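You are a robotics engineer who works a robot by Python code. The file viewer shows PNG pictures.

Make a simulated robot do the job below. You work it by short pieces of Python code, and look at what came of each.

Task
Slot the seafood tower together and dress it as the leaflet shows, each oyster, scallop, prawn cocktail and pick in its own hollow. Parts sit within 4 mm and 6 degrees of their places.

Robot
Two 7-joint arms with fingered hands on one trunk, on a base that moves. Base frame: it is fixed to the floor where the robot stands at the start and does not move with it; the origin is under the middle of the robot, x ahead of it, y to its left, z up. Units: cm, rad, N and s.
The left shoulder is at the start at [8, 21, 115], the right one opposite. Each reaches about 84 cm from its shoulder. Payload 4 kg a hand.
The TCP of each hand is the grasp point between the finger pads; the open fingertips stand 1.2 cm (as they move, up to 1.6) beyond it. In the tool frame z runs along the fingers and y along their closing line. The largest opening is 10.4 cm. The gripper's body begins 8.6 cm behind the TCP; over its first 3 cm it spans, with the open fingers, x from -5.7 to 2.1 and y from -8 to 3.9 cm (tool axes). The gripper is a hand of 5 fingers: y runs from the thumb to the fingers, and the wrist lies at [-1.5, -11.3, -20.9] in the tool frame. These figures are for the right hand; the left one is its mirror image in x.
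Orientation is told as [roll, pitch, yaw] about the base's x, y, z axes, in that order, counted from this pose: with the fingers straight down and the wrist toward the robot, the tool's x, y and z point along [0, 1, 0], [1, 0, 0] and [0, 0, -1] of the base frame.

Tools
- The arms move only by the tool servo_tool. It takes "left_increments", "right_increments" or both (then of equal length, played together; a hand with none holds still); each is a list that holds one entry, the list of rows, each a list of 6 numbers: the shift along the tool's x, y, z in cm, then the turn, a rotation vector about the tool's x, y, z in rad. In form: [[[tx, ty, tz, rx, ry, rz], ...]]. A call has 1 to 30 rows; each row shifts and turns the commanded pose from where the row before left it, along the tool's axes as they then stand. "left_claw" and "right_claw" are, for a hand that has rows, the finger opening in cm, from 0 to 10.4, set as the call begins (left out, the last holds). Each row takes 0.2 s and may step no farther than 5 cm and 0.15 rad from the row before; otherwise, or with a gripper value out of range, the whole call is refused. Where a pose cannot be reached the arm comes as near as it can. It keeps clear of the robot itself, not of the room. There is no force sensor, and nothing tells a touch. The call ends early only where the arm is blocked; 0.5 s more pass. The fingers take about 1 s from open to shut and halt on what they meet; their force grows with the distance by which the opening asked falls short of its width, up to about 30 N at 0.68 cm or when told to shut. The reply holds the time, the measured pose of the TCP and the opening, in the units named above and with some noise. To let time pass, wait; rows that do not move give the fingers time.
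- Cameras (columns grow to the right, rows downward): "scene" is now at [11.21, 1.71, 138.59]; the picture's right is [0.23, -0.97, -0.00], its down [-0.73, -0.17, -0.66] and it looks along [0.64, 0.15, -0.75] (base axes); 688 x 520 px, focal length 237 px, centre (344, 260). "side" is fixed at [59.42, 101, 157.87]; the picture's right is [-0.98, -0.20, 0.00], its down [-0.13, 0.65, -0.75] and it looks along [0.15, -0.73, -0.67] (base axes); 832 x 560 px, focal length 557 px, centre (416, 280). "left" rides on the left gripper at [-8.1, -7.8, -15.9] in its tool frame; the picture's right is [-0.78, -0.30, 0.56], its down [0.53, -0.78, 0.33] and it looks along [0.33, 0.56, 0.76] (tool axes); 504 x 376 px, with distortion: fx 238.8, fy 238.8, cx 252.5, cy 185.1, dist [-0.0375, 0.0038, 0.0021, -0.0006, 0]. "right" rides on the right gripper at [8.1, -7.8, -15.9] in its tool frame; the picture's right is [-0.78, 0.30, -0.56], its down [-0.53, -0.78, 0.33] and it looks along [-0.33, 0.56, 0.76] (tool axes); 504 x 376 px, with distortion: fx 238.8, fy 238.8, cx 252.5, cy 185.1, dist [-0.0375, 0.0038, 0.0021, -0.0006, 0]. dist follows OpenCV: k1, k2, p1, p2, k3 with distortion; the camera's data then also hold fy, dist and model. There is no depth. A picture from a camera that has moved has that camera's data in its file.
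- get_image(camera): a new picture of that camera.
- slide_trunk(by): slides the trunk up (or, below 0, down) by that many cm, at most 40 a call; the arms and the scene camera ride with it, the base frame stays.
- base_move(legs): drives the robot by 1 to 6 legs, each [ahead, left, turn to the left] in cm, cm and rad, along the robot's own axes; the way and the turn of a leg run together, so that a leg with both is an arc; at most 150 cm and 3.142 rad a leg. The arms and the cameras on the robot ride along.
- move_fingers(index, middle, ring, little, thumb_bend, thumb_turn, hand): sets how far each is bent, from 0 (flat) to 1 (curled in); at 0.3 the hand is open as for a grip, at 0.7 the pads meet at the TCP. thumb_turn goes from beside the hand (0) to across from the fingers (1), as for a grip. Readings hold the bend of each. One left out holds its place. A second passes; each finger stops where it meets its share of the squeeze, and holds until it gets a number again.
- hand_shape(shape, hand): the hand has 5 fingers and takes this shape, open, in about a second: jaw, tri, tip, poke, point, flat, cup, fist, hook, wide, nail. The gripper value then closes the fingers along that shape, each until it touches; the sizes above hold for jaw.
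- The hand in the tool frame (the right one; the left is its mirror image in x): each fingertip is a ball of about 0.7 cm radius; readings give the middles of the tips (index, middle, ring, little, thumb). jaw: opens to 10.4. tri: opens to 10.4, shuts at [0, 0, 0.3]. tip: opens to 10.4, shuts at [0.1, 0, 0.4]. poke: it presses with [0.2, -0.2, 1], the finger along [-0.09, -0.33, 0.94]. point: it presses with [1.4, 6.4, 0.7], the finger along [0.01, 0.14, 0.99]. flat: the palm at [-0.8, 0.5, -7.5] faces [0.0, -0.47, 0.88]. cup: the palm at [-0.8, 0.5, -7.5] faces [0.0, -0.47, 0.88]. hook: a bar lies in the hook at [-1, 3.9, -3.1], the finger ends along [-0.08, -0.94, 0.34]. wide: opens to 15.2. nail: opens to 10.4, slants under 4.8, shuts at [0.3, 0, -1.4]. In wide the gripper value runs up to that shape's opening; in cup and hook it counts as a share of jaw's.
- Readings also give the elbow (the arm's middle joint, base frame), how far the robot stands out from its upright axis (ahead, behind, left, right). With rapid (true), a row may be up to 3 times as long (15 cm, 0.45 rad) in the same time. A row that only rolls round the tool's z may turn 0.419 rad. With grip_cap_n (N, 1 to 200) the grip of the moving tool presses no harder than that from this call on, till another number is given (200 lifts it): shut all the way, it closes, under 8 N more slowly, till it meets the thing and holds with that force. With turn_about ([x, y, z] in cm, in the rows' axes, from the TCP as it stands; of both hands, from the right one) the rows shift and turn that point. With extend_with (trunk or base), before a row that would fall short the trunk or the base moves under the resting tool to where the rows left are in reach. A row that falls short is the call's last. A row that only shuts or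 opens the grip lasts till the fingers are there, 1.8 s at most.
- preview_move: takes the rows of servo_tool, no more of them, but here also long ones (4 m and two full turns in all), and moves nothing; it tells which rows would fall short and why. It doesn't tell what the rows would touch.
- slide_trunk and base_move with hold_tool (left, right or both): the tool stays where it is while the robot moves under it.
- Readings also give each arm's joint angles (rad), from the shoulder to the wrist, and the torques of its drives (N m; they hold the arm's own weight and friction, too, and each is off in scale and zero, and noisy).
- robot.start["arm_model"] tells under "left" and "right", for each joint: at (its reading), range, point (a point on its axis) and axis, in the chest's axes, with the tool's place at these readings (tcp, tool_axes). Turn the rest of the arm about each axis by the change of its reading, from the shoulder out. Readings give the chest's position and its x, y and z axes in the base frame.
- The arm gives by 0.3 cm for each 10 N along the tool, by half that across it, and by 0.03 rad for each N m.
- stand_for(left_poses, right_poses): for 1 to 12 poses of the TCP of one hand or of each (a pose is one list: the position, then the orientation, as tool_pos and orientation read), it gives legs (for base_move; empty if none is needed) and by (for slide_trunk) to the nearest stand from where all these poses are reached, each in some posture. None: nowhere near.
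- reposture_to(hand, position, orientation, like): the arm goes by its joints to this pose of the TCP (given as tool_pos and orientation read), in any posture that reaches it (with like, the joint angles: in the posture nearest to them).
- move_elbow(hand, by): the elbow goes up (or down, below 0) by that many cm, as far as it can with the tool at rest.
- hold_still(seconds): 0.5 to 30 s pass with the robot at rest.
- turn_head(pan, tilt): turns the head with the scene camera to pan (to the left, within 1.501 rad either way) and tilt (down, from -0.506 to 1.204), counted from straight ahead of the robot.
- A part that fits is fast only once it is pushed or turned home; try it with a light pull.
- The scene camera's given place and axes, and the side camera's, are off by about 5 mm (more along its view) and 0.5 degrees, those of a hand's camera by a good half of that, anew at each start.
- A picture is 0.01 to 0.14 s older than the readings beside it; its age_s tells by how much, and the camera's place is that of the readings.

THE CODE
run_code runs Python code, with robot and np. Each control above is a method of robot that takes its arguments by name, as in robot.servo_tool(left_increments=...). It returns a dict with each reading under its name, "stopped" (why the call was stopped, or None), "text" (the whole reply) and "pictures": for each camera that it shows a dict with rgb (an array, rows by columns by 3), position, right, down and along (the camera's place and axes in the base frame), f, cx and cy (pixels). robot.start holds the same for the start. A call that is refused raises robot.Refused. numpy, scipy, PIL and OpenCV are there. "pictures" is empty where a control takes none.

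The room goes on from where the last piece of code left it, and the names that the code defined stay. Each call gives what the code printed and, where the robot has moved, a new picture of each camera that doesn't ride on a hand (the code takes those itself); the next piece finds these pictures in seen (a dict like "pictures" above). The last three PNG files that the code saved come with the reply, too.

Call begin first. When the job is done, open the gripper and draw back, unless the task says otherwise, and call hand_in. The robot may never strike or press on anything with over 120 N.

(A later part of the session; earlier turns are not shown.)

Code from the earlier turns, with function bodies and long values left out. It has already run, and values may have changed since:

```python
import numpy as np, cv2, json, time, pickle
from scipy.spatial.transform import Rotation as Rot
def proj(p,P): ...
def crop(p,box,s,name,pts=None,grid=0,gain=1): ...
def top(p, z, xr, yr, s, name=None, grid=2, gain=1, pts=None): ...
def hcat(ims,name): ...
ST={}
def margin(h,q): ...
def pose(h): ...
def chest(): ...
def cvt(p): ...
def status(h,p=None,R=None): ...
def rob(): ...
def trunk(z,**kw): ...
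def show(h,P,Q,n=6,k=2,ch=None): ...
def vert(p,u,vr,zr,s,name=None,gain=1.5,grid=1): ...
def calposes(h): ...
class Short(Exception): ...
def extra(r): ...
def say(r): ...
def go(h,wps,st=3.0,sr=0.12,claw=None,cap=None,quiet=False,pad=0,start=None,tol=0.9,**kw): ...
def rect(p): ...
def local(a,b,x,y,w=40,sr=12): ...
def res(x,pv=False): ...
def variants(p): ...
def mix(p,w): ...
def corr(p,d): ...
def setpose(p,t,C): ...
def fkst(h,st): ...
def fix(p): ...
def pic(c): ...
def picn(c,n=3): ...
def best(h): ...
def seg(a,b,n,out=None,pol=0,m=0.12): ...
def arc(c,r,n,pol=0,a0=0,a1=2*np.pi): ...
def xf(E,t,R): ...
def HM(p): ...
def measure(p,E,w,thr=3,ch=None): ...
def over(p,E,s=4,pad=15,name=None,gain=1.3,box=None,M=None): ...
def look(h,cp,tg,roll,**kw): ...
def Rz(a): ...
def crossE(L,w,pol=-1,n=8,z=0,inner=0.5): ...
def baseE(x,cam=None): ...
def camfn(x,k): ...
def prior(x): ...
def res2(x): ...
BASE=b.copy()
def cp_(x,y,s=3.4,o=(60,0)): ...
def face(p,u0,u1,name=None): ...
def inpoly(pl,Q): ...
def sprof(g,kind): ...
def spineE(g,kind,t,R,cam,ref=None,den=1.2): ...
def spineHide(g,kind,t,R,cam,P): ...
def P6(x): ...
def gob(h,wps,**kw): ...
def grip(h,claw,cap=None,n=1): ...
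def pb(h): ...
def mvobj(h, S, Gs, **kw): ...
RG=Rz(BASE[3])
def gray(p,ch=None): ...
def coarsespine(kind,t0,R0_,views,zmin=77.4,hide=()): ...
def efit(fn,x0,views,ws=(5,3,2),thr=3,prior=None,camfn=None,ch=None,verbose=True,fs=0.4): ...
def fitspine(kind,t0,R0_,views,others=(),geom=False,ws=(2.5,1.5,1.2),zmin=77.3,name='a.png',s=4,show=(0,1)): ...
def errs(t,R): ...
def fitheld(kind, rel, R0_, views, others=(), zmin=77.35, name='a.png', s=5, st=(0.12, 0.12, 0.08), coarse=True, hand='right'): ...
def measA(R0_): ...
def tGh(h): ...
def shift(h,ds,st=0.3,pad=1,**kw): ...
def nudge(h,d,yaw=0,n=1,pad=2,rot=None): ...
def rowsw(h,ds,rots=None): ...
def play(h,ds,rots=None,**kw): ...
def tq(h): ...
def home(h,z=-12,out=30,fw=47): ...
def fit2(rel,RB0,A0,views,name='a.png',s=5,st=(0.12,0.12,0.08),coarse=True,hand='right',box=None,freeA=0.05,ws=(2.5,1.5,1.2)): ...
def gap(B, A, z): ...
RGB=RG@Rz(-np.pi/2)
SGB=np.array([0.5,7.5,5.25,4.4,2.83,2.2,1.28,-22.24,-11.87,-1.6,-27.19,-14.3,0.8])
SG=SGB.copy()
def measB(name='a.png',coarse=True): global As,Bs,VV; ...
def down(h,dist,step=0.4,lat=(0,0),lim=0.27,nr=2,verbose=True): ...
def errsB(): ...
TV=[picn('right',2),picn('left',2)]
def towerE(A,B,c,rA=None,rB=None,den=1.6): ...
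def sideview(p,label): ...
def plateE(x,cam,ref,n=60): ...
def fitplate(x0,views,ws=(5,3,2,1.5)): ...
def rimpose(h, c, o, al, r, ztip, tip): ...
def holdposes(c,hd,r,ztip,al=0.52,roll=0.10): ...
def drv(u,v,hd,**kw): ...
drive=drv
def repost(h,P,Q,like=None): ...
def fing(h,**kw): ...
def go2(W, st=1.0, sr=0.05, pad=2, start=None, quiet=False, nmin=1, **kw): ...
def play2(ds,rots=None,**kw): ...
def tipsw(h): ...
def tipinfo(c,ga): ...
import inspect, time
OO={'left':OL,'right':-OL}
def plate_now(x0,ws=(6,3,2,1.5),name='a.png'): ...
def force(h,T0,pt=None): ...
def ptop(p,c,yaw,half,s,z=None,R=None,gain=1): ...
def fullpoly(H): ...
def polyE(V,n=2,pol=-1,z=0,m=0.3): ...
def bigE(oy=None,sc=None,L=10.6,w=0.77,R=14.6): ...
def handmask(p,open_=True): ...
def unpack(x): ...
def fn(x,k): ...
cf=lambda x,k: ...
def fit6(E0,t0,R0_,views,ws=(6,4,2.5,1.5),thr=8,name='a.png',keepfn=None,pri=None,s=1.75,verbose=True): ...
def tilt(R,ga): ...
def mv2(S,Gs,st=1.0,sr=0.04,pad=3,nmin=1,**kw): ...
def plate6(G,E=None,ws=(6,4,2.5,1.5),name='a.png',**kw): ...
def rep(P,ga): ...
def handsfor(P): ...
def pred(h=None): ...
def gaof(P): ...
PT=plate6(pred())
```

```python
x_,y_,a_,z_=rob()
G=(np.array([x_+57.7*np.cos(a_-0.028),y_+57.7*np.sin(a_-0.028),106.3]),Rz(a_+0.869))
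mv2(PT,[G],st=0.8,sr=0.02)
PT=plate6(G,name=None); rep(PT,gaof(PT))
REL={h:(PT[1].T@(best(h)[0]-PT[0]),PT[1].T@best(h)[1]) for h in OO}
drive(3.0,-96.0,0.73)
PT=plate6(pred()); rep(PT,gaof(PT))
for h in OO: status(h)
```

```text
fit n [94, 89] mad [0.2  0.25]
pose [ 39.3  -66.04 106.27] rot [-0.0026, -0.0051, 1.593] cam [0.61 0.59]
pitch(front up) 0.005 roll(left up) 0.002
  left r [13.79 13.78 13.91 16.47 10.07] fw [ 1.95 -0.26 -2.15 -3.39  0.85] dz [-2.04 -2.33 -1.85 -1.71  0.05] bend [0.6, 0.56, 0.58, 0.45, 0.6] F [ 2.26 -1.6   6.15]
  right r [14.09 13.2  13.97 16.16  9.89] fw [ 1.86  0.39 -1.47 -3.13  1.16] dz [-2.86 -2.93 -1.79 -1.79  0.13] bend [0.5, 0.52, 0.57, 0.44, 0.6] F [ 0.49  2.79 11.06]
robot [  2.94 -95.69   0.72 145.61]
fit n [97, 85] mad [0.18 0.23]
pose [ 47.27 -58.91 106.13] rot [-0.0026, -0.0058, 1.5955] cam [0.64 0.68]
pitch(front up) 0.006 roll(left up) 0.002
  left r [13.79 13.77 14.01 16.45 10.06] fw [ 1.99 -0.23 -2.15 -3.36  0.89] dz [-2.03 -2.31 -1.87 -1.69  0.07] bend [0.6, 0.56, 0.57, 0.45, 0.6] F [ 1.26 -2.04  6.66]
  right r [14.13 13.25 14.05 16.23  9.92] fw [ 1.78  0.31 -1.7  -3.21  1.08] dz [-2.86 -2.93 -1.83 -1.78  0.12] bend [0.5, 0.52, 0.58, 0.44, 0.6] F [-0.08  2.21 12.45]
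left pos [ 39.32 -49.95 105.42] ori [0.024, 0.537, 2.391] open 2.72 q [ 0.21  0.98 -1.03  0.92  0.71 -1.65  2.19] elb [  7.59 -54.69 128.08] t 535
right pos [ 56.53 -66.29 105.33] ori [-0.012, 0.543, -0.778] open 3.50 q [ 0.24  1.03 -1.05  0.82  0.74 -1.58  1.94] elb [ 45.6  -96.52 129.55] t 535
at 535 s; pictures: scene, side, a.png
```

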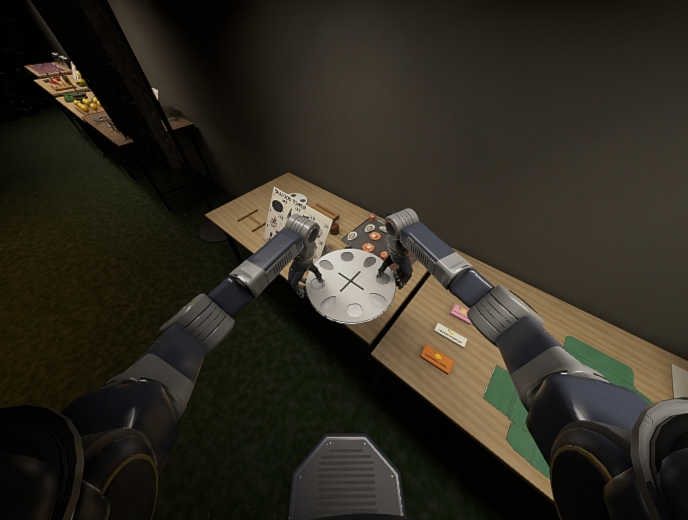

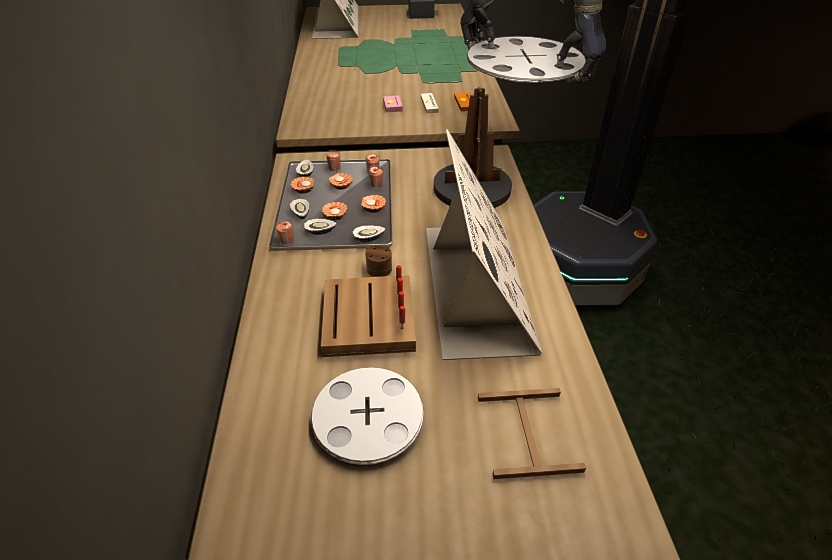

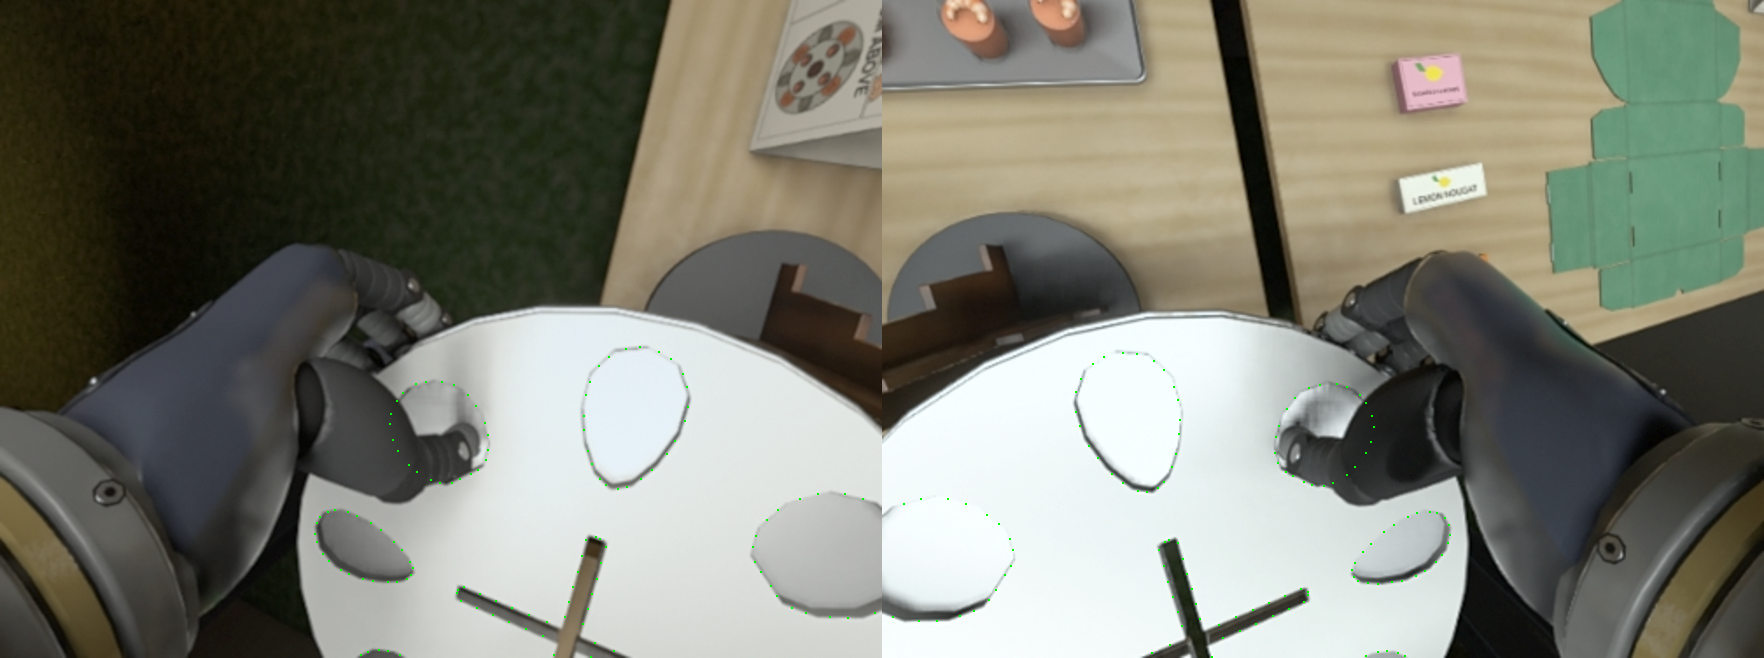

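```python
print([(p['cam'],p['position']) for p in TV]); print(SG,SGB,BASE); print(np.round(Rot.from_matrix(RGB).as_euler('xyz'),3),np.round(Rot.from_matrix(RG).as_euler('xyz'),3))
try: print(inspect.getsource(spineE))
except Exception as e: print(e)
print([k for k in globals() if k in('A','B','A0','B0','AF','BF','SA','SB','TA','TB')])
s=open('/workdir/s.py').read(); print(s[:3200])
```

```text
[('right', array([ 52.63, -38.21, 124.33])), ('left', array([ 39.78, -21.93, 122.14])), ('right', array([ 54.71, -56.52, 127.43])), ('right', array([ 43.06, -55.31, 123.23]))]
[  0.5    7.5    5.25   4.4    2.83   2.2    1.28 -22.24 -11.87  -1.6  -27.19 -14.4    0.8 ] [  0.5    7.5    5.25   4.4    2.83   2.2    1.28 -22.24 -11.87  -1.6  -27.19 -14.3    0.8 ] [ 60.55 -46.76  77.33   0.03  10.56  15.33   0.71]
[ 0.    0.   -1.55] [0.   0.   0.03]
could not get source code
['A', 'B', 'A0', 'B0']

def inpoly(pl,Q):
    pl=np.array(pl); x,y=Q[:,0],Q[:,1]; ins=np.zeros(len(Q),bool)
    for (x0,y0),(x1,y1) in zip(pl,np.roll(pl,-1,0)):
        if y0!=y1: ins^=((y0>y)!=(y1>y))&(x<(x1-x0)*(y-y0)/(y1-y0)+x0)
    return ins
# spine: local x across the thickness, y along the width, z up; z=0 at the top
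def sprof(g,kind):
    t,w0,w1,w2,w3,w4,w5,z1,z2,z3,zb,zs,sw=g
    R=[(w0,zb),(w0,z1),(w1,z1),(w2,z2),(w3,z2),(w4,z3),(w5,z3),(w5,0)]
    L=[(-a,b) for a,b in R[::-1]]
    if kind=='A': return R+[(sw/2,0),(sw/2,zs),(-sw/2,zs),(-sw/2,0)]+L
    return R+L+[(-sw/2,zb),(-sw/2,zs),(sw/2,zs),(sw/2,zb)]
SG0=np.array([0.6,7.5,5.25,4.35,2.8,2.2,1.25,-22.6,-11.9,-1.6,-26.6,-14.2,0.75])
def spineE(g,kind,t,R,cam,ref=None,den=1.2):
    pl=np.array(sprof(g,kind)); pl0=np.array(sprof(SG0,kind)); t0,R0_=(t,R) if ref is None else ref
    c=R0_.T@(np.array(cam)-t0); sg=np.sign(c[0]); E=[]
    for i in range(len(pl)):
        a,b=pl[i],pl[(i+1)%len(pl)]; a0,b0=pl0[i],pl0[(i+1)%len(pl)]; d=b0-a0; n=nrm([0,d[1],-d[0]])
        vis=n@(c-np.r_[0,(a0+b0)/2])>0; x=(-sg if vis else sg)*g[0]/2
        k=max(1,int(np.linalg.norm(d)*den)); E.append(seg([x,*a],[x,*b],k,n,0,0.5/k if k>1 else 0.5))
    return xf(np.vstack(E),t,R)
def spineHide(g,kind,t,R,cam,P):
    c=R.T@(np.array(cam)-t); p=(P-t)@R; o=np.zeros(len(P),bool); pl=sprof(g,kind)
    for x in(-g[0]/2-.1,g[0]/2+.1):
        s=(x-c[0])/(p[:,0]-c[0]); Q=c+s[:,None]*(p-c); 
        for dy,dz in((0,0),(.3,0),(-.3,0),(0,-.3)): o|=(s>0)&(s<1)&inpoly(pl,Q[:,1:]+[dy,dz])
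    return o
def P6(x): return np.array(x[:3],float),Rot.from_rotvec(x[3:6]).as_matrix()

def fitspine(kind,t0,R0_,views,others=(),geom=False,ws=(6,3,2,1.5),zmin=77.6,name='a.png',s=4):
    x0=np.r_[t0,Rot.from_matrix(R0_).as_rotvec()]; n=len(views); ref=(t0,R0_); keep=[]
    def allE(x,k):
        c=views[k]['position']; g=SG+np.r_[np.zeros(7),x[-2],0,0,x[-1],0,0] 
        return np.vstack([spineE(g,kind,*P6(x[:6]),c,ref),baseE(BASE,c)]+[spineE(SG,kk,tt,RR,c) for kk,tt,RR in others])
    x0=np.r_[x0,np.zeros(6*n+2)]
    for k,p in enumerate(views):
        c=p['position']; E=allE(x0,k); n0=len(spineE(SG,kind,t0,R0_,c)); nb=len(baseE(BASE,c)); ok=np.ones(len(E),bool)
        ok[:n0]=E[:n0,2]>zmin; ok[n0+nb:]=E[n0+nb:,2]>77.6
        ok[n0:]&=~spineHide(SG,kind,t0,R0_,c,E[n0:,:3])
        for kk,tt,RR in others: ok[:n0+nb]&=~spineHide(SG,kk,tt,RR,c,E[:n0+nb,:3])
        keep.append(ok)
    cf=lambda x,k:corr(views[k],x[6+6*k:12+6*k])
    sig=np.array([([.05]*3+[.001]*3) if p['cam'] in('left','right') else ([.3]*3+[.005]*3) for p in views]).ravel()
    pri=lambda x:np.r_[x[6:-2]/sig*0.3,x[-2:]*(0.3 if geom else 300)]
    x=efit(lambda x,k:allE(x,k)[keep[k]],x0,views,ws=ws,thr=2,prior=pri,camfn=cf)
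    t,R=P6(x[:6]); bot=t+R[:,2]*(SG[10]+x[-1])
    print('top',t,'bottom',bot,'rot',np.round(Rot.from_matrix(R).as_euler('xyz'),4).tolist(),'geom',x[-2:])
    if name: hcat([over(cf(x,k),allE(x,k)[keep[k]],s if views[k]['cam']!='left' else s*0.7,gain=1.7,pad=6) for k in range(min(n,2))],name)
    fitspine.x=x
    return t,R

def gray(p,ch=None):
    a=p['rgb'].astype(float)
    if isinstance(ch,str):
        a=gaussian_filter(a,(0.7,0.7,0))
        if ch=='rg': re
at 535 s; pictures: none, as the robot has not moved
```

```python
def fittower(A0_,B0_,views,ws=(3,2,1.5,1.2),name='a.png',zmin=77.4):
    n=len(views); x=np.zeros(12+6*n)
    SA=lambda x:(A0_[0]+x[:3],Rot.from_rotvec(x[3:6]).as_matrix()@A0_[1]); SB=lambda x:(B0_[0]+x[6:9],Rot.from_rotvec(x[9:12]).as_matrix()@B0_[1])
    sig=np.tile([.045]*3+[.001]*3,n); cf=lambda x,k:corr(views[k],x[12+6*k:18+6*k]); keep=[]
    def allE(x,k):
        c=views[k]['position']; return np.vstack([spineE(SGB,'B',*SB(x),c,B0_,2.0),spineE(SG,'A',*SA(x),c,A0_,2.0),baseE(BASE,c)])
    for k,p in enumerate(views):
        c=p['position']; E=allE(x,k); n0=len(spineE(SGB,'B',*B0_,c,None,2.0)); n1=n0+len(spineE(SG,'A',*A0_,c,None,2.0)); ok=np.ones(len(E),bool)
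        ok[:n1]=E[:n1,2]>zmin
        ok[n0:]&=~spineHide(SGB,'B',*B0_,c,E[n0:,:3]); hA=spineHide(SG,'A',*A0_,c,E[:,:3]); hA[n0:n1]=False; ok&=~hA; keep.append(ok)
    def pri(x):
        a=SA(x);b=SB(x); ba=a[0]+a[1][:,2]*SG[10]; bb=b[0]+b[1][:,2]*SG[10]
        return np.r_[x[12:]/sig*0.6,(ba[:2]-BASE[:2])/0.08,(bb[:2]-BASE[:2])/0.08]
    x=efit(lambda x,k:allE(x,k)[keep[k]],x,views,ws=ws,thr=2,prior=pri,camfn=cf)
    A=SA(x);B=SB(x); eu=lambda R:np.round(Rot.from_matrix(R).as_euler('xyz'),4).tolist()
    print('A',A[0],eu(A[1]),'B',B[0],eu(B[1]@RGB.T),'cam',np.abs(x[12:]/sig).reshape(n,6).max(1))
    fittower.c=[cf(x,k) for k in range(n)]
    return A,B
A_,B_=fittower((np.array([60.55,-46.76,103.16]),RG),(np.array([60.55,-46.76,103.16]),RGB),TV)
ims=[top(p,103.16,(57.5,63.5),(-49.8,-43.8),72,None,grid=1,gain=1.8,pts=[[60.55,-46.76]]) for p in fittower.c]
hcat(ims,'a.png')
```

```text
fit n [252, 191, 280, 252] mad [0.17 0.22 0.23 0.18]
A [ 60.64 -46.77 103.16] [0.0013, 0.0037, 0.027] B [ 60.54 -46.73 103.2 ] [-0.0012, -0.002, 0.0006] cam [1.94 1.13 0.52 1.41]
at 535 s; pictures: a.png
```

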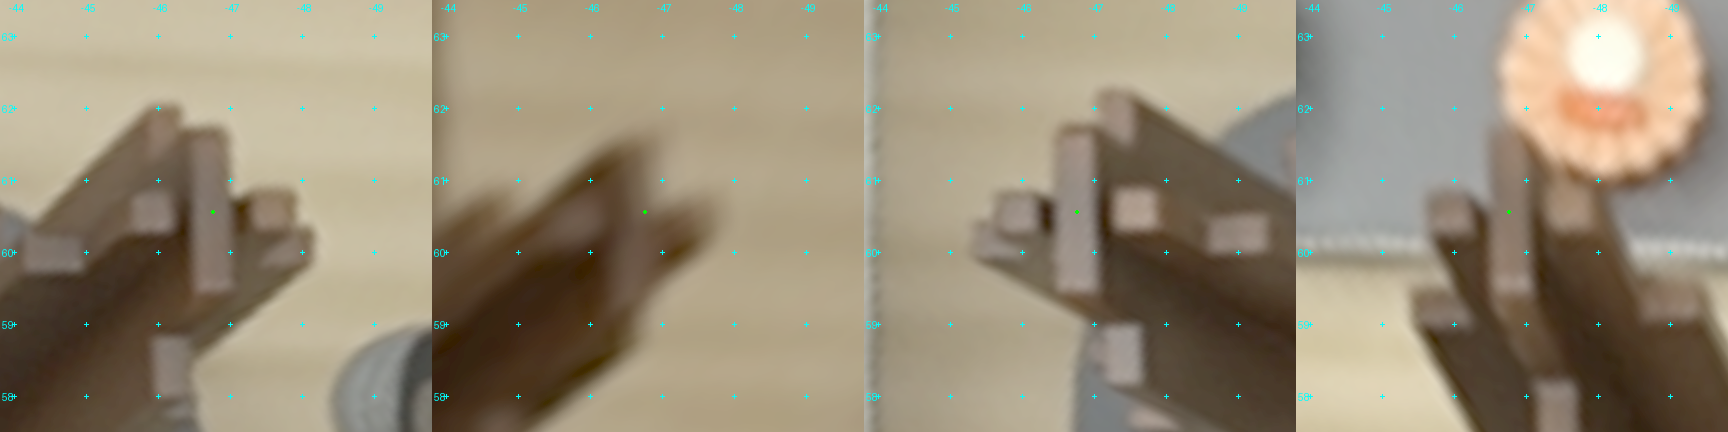

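```python
TOP=np.array([60.58,-46.75,103.18])
x_,y_,a_,z_=rob(); d=TOP[:2]-PT[0][:2]; print(d)
drive(x_+d[0],y_+d[1],a_)
PT=plate6(pred()); rep(PT,gaof(PT))
print([p['position'] for p in plate6.V])
p=picn('side',4); crop(p,(400,20,560,220),6,'b.png',gain=1.5)
```

```text
[13.31 12.16]
robot [ 16.2  -83.83   0.73 145.52]
fit n [99, 90] mad [0.17 0.23]
pose [ 60.42 -46.83 106.15] rot [-0.004, -0.0069, 1.5976] cam [0.72 0.92]
pitch(front up) 0.008 roll(left up) 0.002
  left r [13.77 13.81 14.05 16.5  10.09] fw [ 1.86 -0.28 -2.2  -3.4   0.84] dz [-2.05 -2.33 -1.88 -1.7   0.05] bend [0.6, 0.56, 0.57, 0.45, 0.6] F [ 1.45 -2.1   6.53]
  right r [14.15 13.26 14.06 16.23  9.94] fw [ 1.81  0.34 -1.67 -3.18  1.12] dz [-2.76 -2.83 -1.72 -1.67  0.21] bend [0.5, 0.52, 0.58, 0.44, 0.6] F [-0.16  1.59 12.05]
[array([ 57.47, -30.8 , 123.15]), array([ 76.73, -49.3 , 123.4 ])]
at 538 s; pictures: scene, side, a.png, b.png
```

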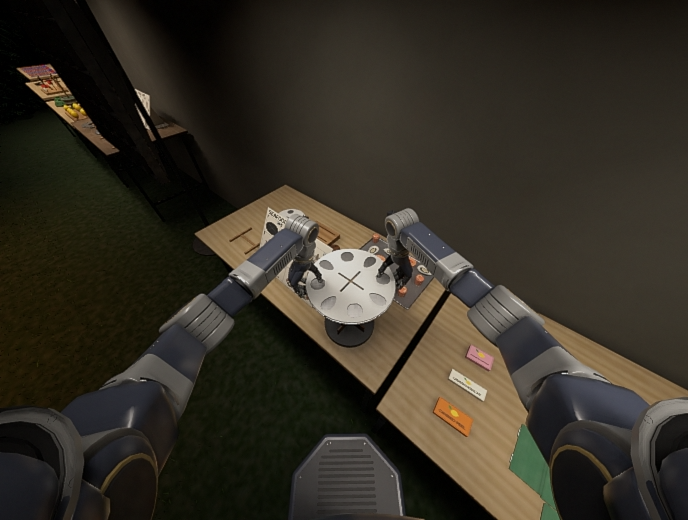

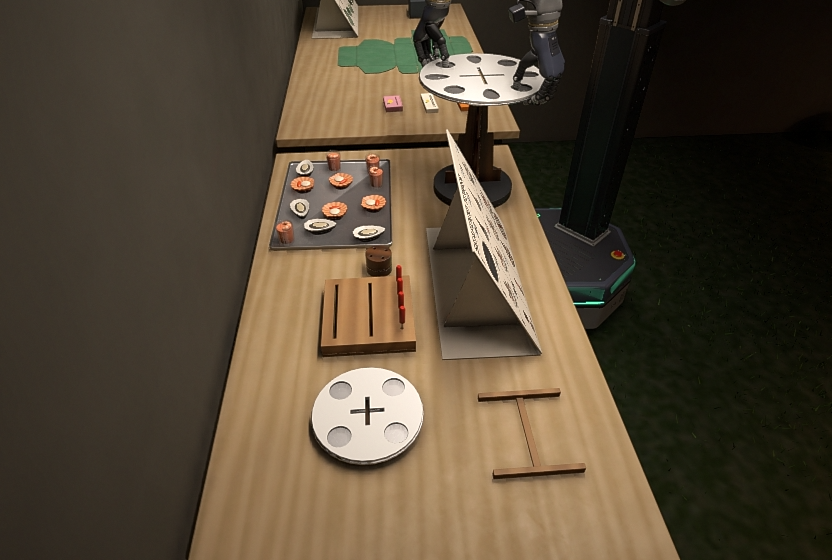

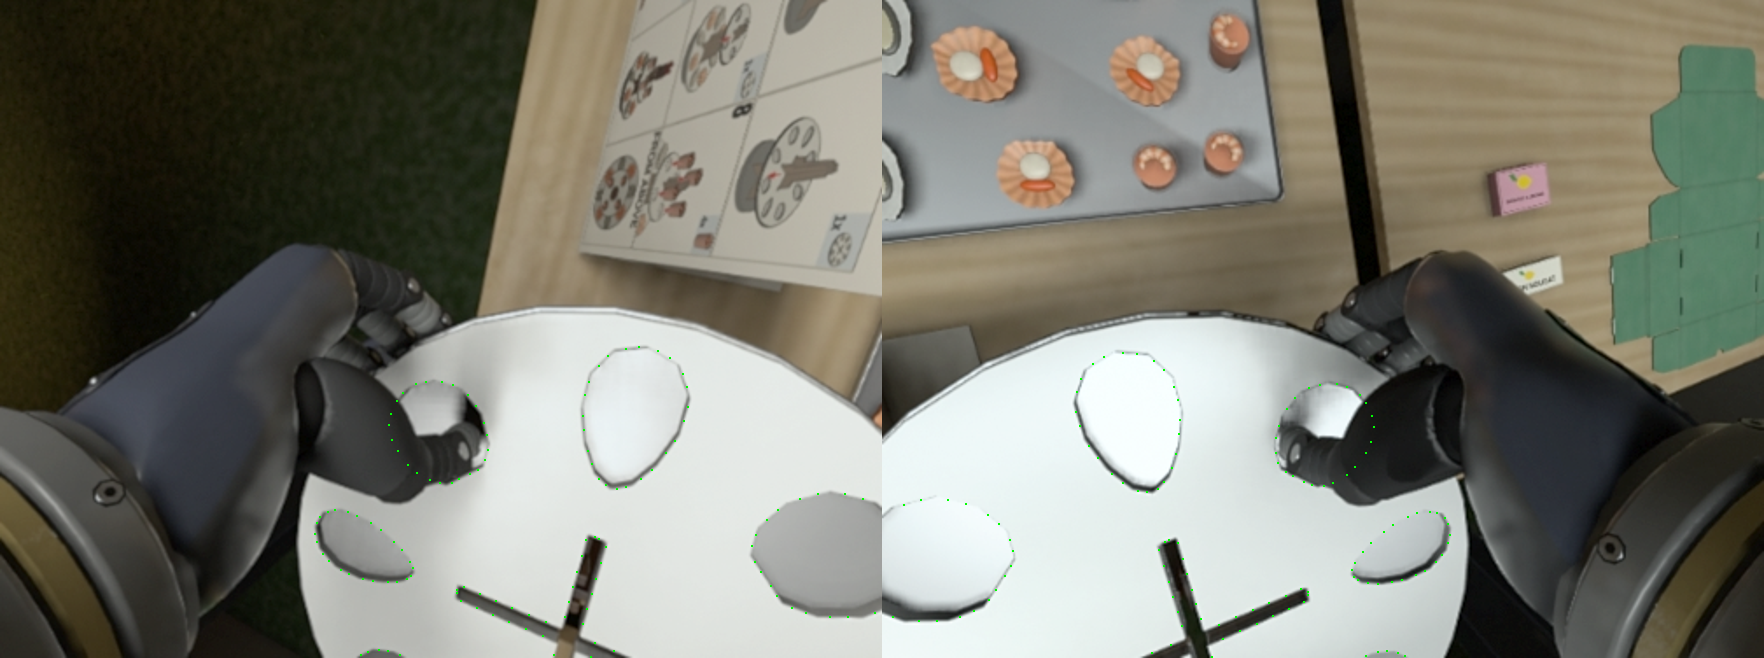

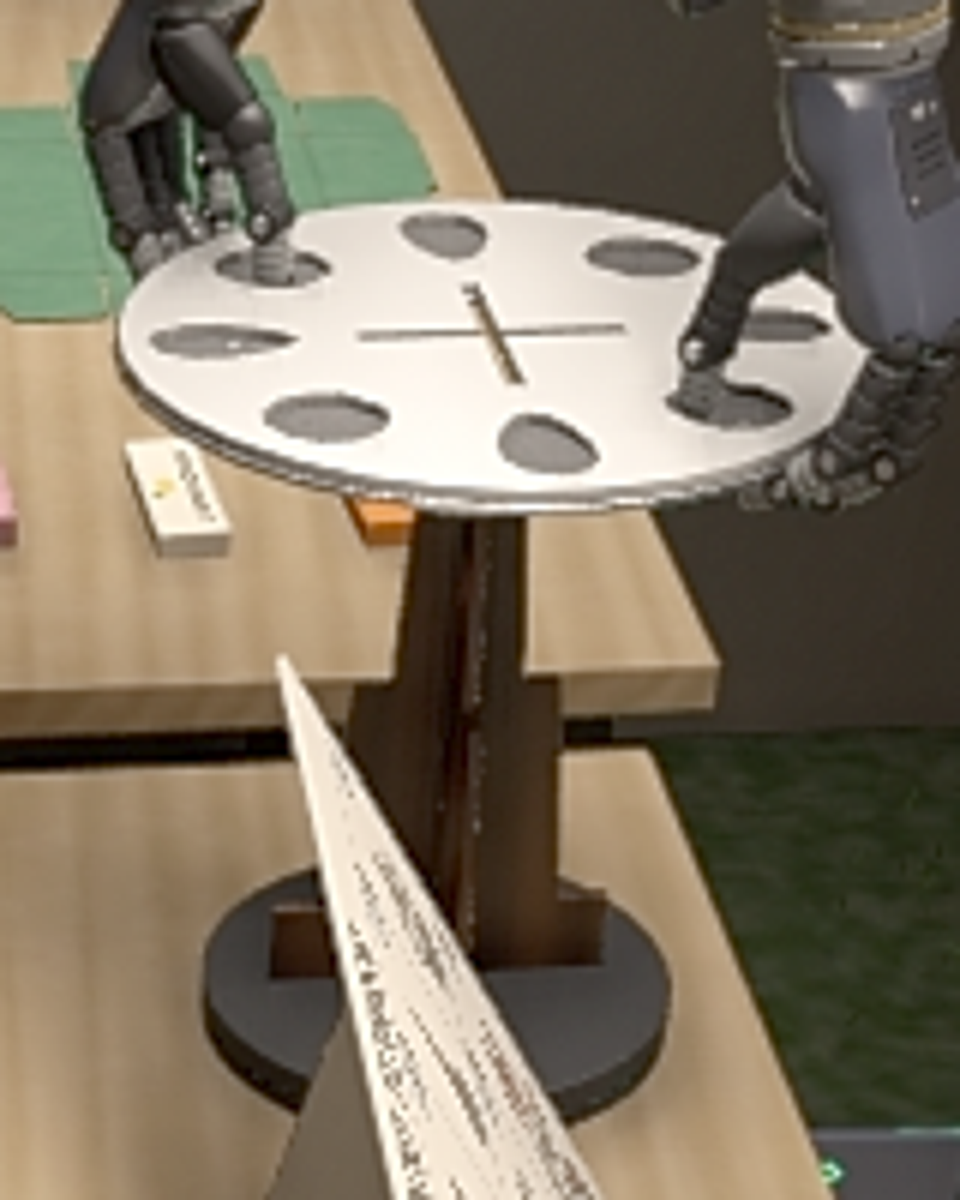

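```python
def slotview(name='b.png',z=None,s=14):
    ims=[]
    for p,c in zip(plate6.V,fit6.cams):
        q=proj(c,PT[0])[0]; box=(q[0]-22,305,q[0]+34,376) if p['cam']=='left' else (q[0]-34,305,q[0]+22,376)
        pts=[]
        for R_,S_ in((RG,A_),(RGB,B_)):
            for y in(-1.15,1.15):
                for x in(-.27,.27): pts.append(TOP+R_@[x,y,0])
        ims.append(crop(p,box,s,None,pts=proj(c,pts),gain=2.2))
    hcat(ims,name)
trunk(rob()[3]-1.35)
PT=plate6(pred(),name=None); print(tilt(PT[1],gaof(PT)))
d=np.r_[TOP[:2]-PT[0][:2],0]; print('d',d)
play2({h:[list(d/2)]*2+[[0,0,0]]*3 for h in OO})
PT=plate6(pred(),name=None); print(tilt(PT[1],gaof(PT))); slotview()
```

```text
robot [ 16.18 -83.79   0.73 144.37]
fit n [99, 92] mad [0.17 0.21]
pose [ 60.42 -46.83 104.81] rot [-0.0057, -0.0084, 1.5944] cam [1.03 1.05]
pitch(front up) 0.010 roll(left up) 0.002
d [0.16 0.08 0.  ]
fit n [99, 91] mad [0.18 0.21]
pose [ 60.48 -46.78 104.86] rot [-0.0086, -0.0111, 1.5959] cam [0.8  0.85]
pitch(front up) 0.014 roll(left up) 0.002
at 540 s; pictures: scene, side, b.png
```

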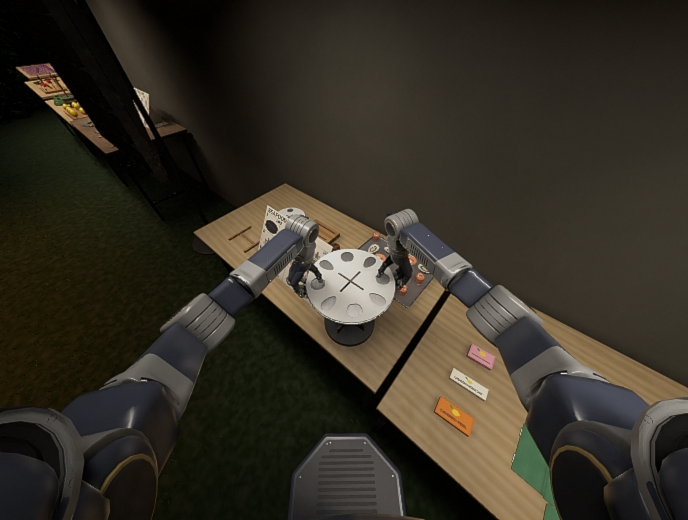

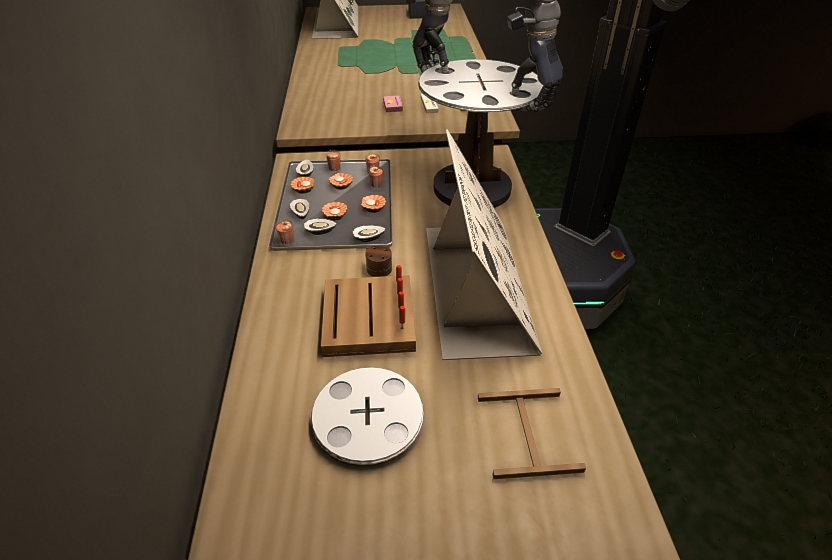

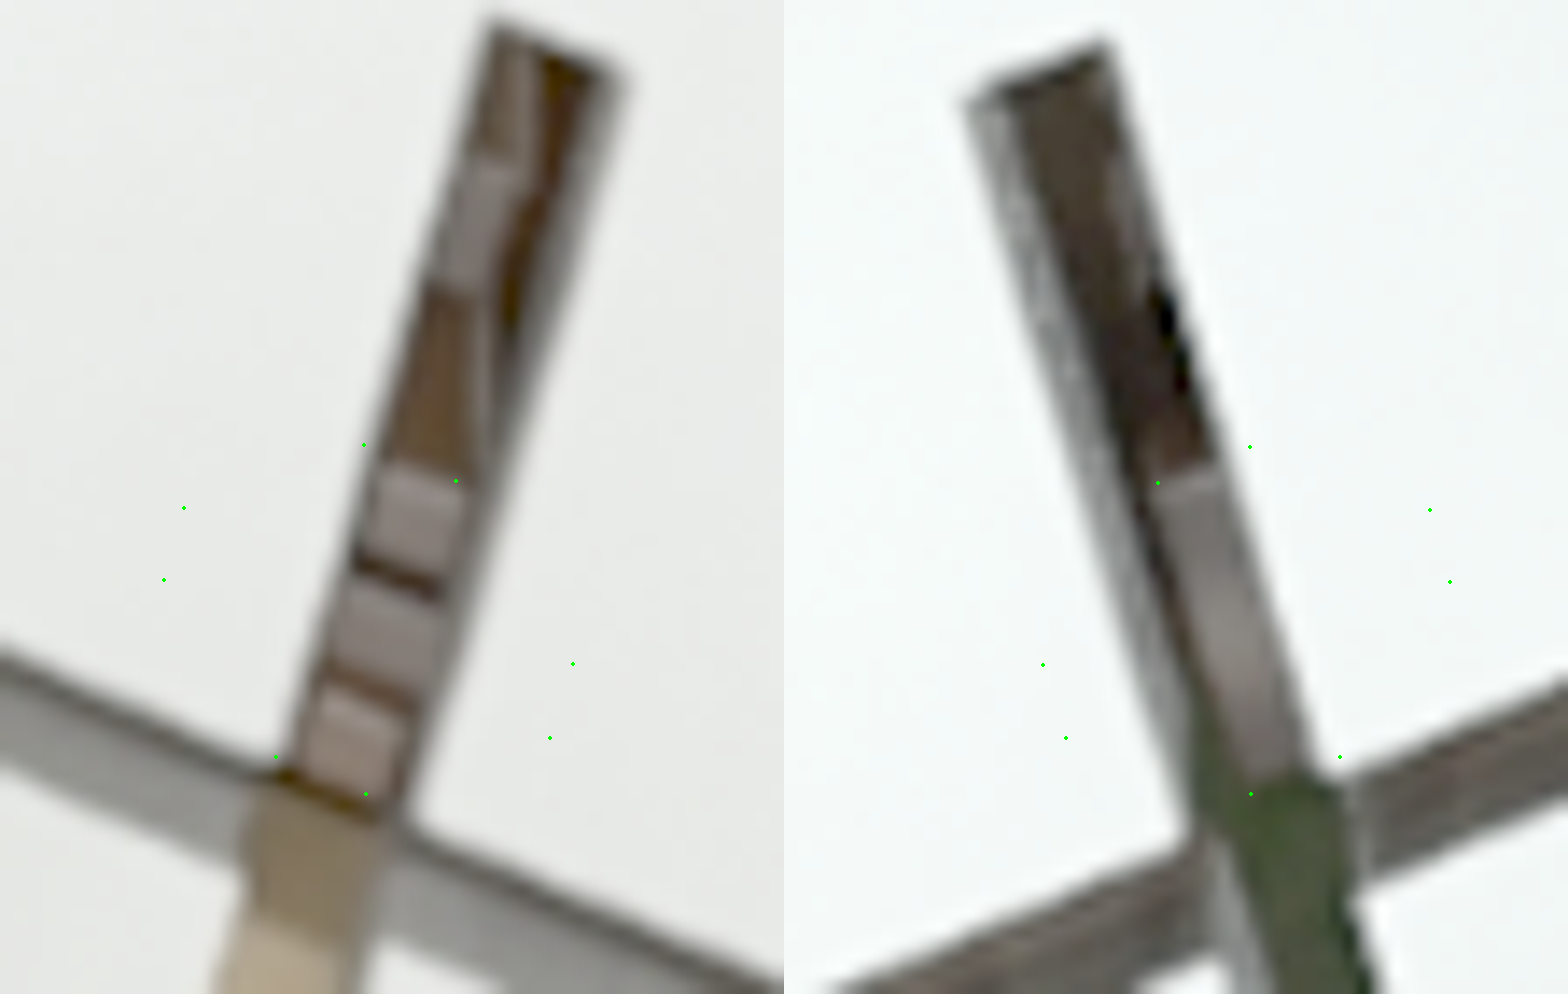

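```python
d=np.array([0.15,0.06,-0.15])
play2({h:[list(d/2)]*2+[[0,0,0]]*3 for h in OO})
PT=plate6(pred(),name=None); print(tilt(PT[1],gaof(PT))); slotview()
F0={h:tq(h) for h in OO}
```

```text
fit n [98, 91] mad [0.17 0.25]
pose [ 60.61 -46.8  104.62] rot [-0.007, -0.0091, 1.5959] cam [1.2  1.12]
pitch(front up) 0.011 roll(left up) 0.001
at 541 s; pictures: scene, side, b.png
```

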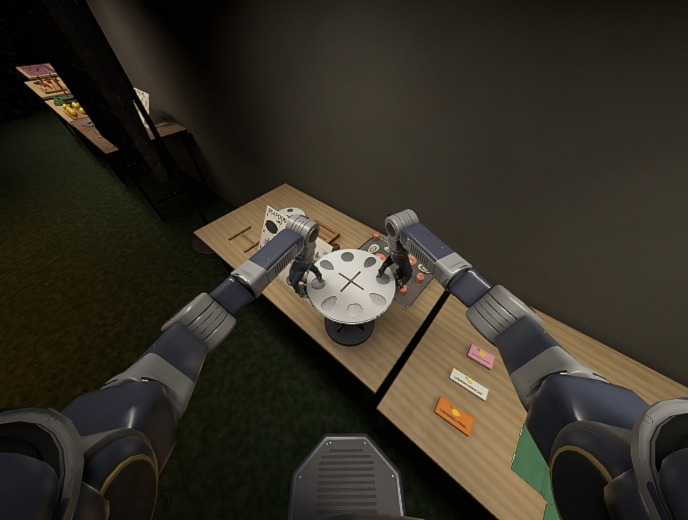

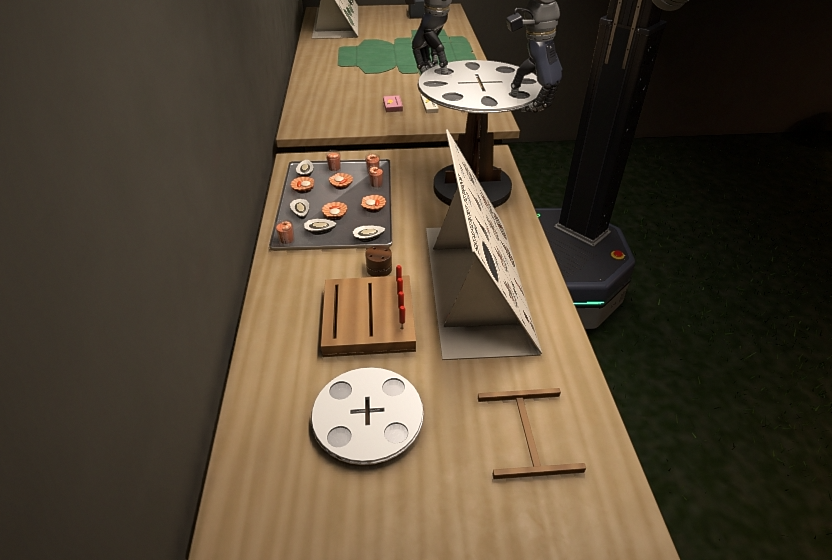

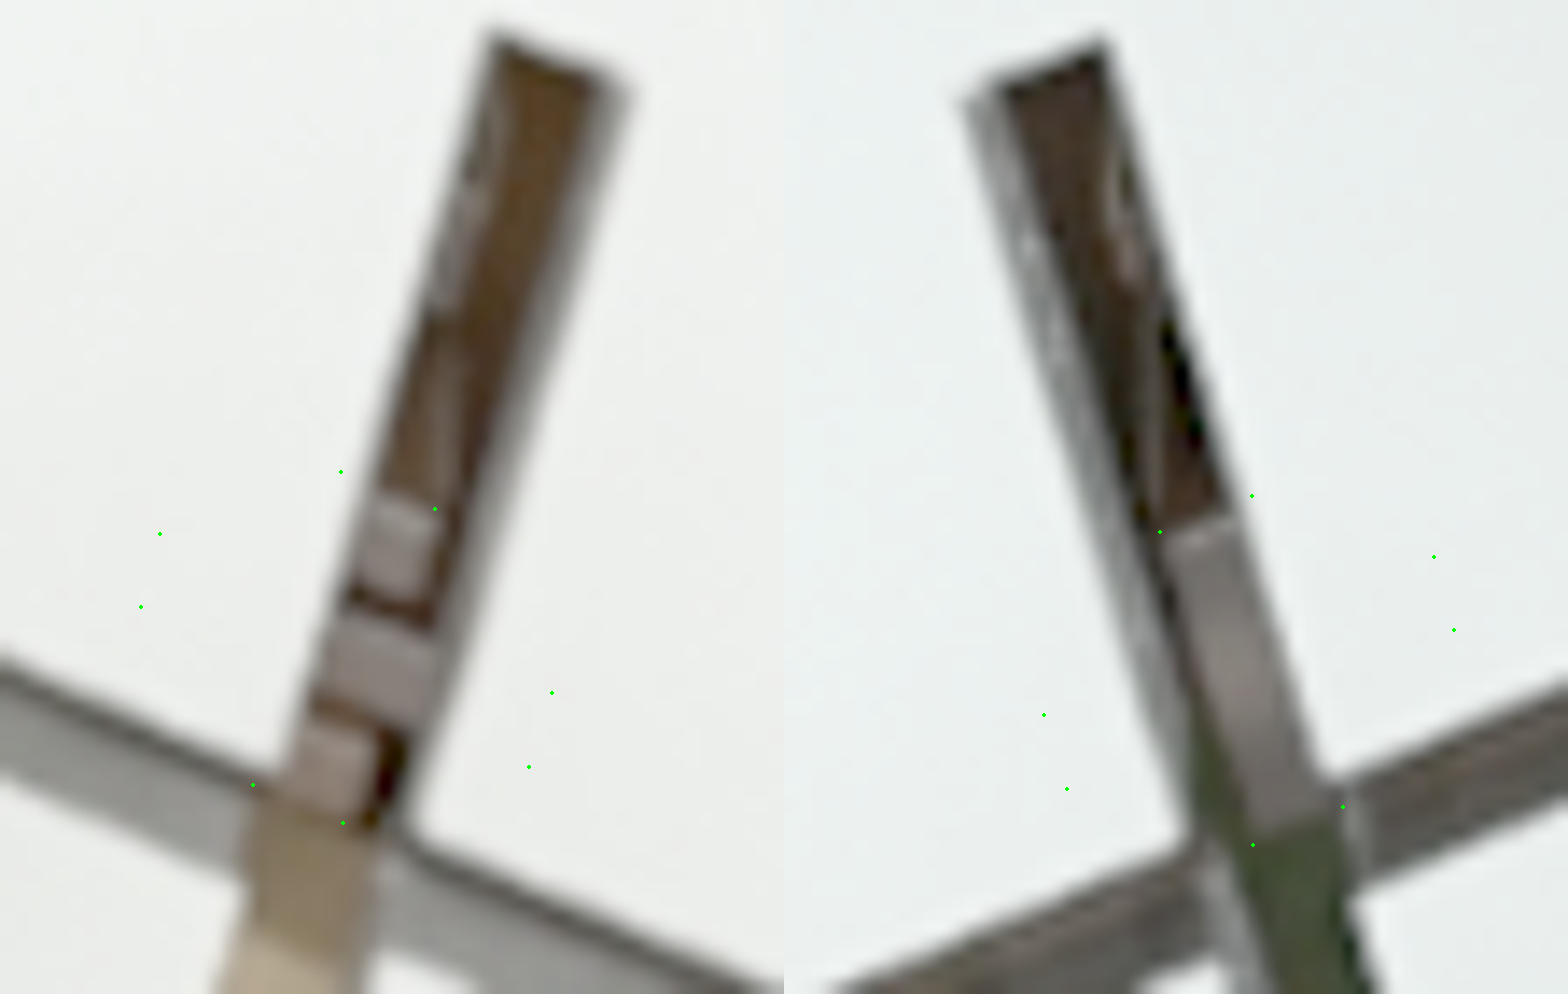

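```python
def lower2(dz,name=None,view=False):
    global PT
    zc=rob()[3]; z0=PT[0][2]; say(robot.slide_trunk(by=-dz))
    PT=plate6((PT[0]-[0,0,dz],PT[1]),ws=(5,3,2,1.5),name=name,verbose=False,keepfn=KF)
    print('plate',PT[0],'lag %.2f'%(PT[0][2]-(z0-dz)),'yaw %.3f'%np.arctan2(PT[1][1,0],PT[1][0,0]),tilt(PT[1],gaof(PT)),'dF',[force(h,F0[h],tipsw(h)[1]) for h in OO])
KF=None
lower2(0.5); lower2(0.5)
slotview()
```

```text
plate [ 60.65 -46.79 104.16] lag 0.03 yaw 1.594 pitch(front up) 0.012 roll(left up) 0.003 dF [array([-0.03, -0.03, -0.5 ]), array([ 0.42, -0.13, -0.24])]
plate [ 60.71 -46.81 103.66] lag 0.00 yaw 1.593 pitch(front up) 0.012 roll(left up) 0.005 dF [array([-0.06, -0.54, -0.52]), array([-0.42,  0.03,  0.17])]
at 543 s; pictures: scene, side, b.png
```

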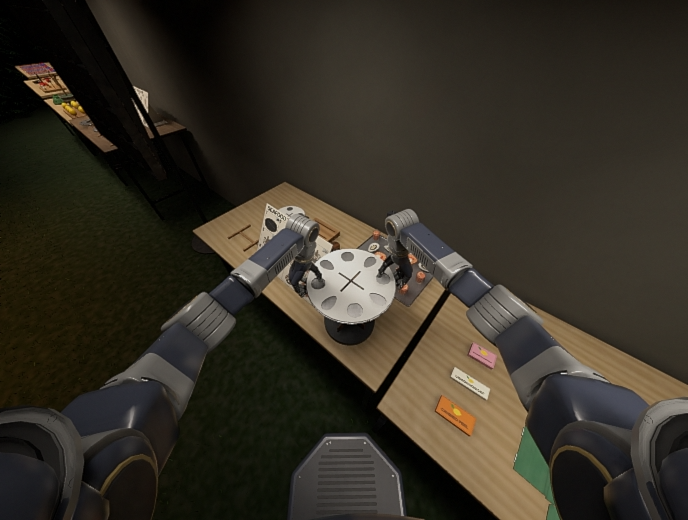

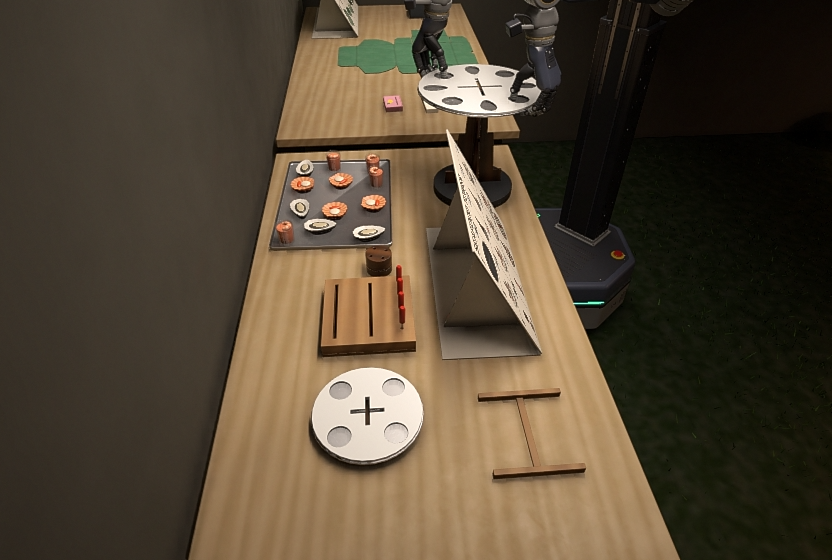

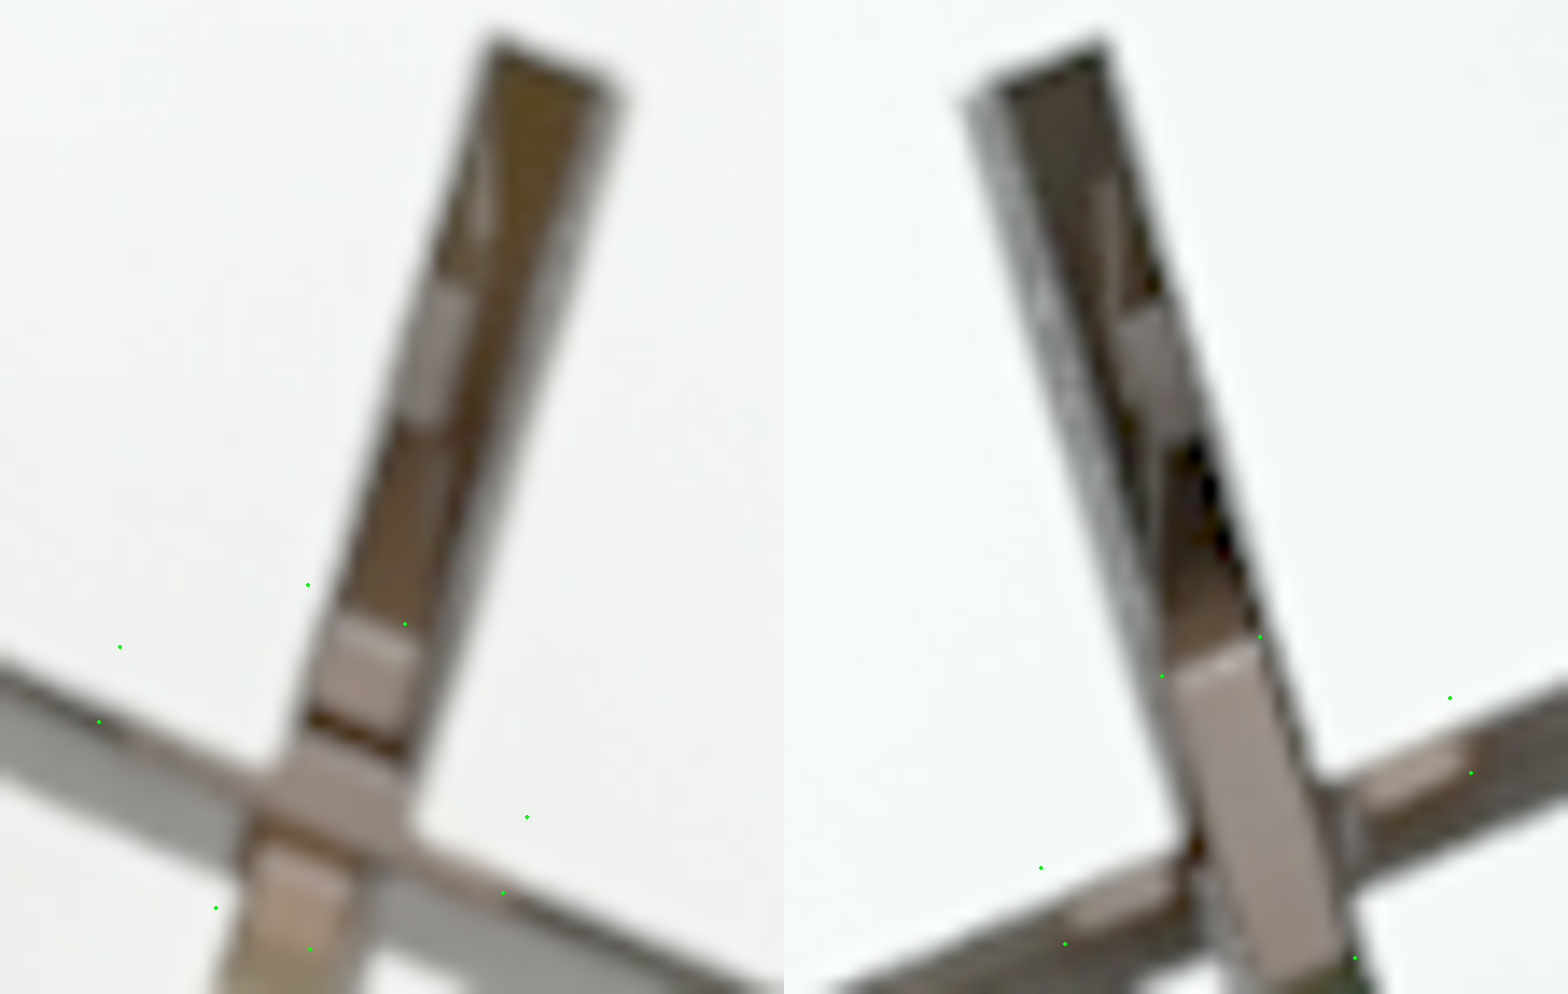

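```python
def KF(E,p):
    c=p['position']; ok=~spineHide(SG,'B',*A_,c,E[:,:3])&~spineHide(SG,'B',*B_,c,E[:,:3])
    ok&=np.hypot(E[:,0]-TOP[0],E[:,1]-TOP[1])>(3.2 if E[:,2].mean()>93 else 6)
    return ok
lower2(0.7); lower2(0.6); lower2(1.5); lower2(3.0); lower2(3.0,name='a.png')
```

```text
plate [ 60.74 -46.73 102.95] lag -0.01 yaw 1.595 pitch(front up) 0.011 roll(left up) 0.001 dF [array([ 0.  , -0.39, -1.05]), array([ 0.63,  0.24, -0.8 ])]
plate [ 60.71 -46.84 102.44] lag 0.09 yaw 1.595 pitch(front up) 0.014 roll(left up) 0.003 dF [array([-0.64, -0.52, -0.43]), array([-0.2 ,  0.68, -0.17])]
plate [ 60.67 -46.83 100.91] lag -0.03 yaw 1.596 pitch(front up) 0.008 roll(left up) 0.006 dF [array([ 0.12, -0.42, -0.71]), array([-0.02, -0.15,  0.14])]
plate [ 60.6  -46.83  97.97] lag 0.06 yaw 1.596 pitch(front up) 0.008 roll(left up) 0.003 dF [array([ 0.65, -0.12, -0.11]), array([ 0.04,  0.85, -0.54])]
plate [ 60.62 -46.79  94.97] lag 0.00 yaw 1.598 pitch(front up) 0.013 roll(left up) 0.003 dF [array([ 0.67, -0.18, -1.58]), array([ 0.67, -0.01, -0.28])]
at 547 s; pictures: scene, side, a.png
```

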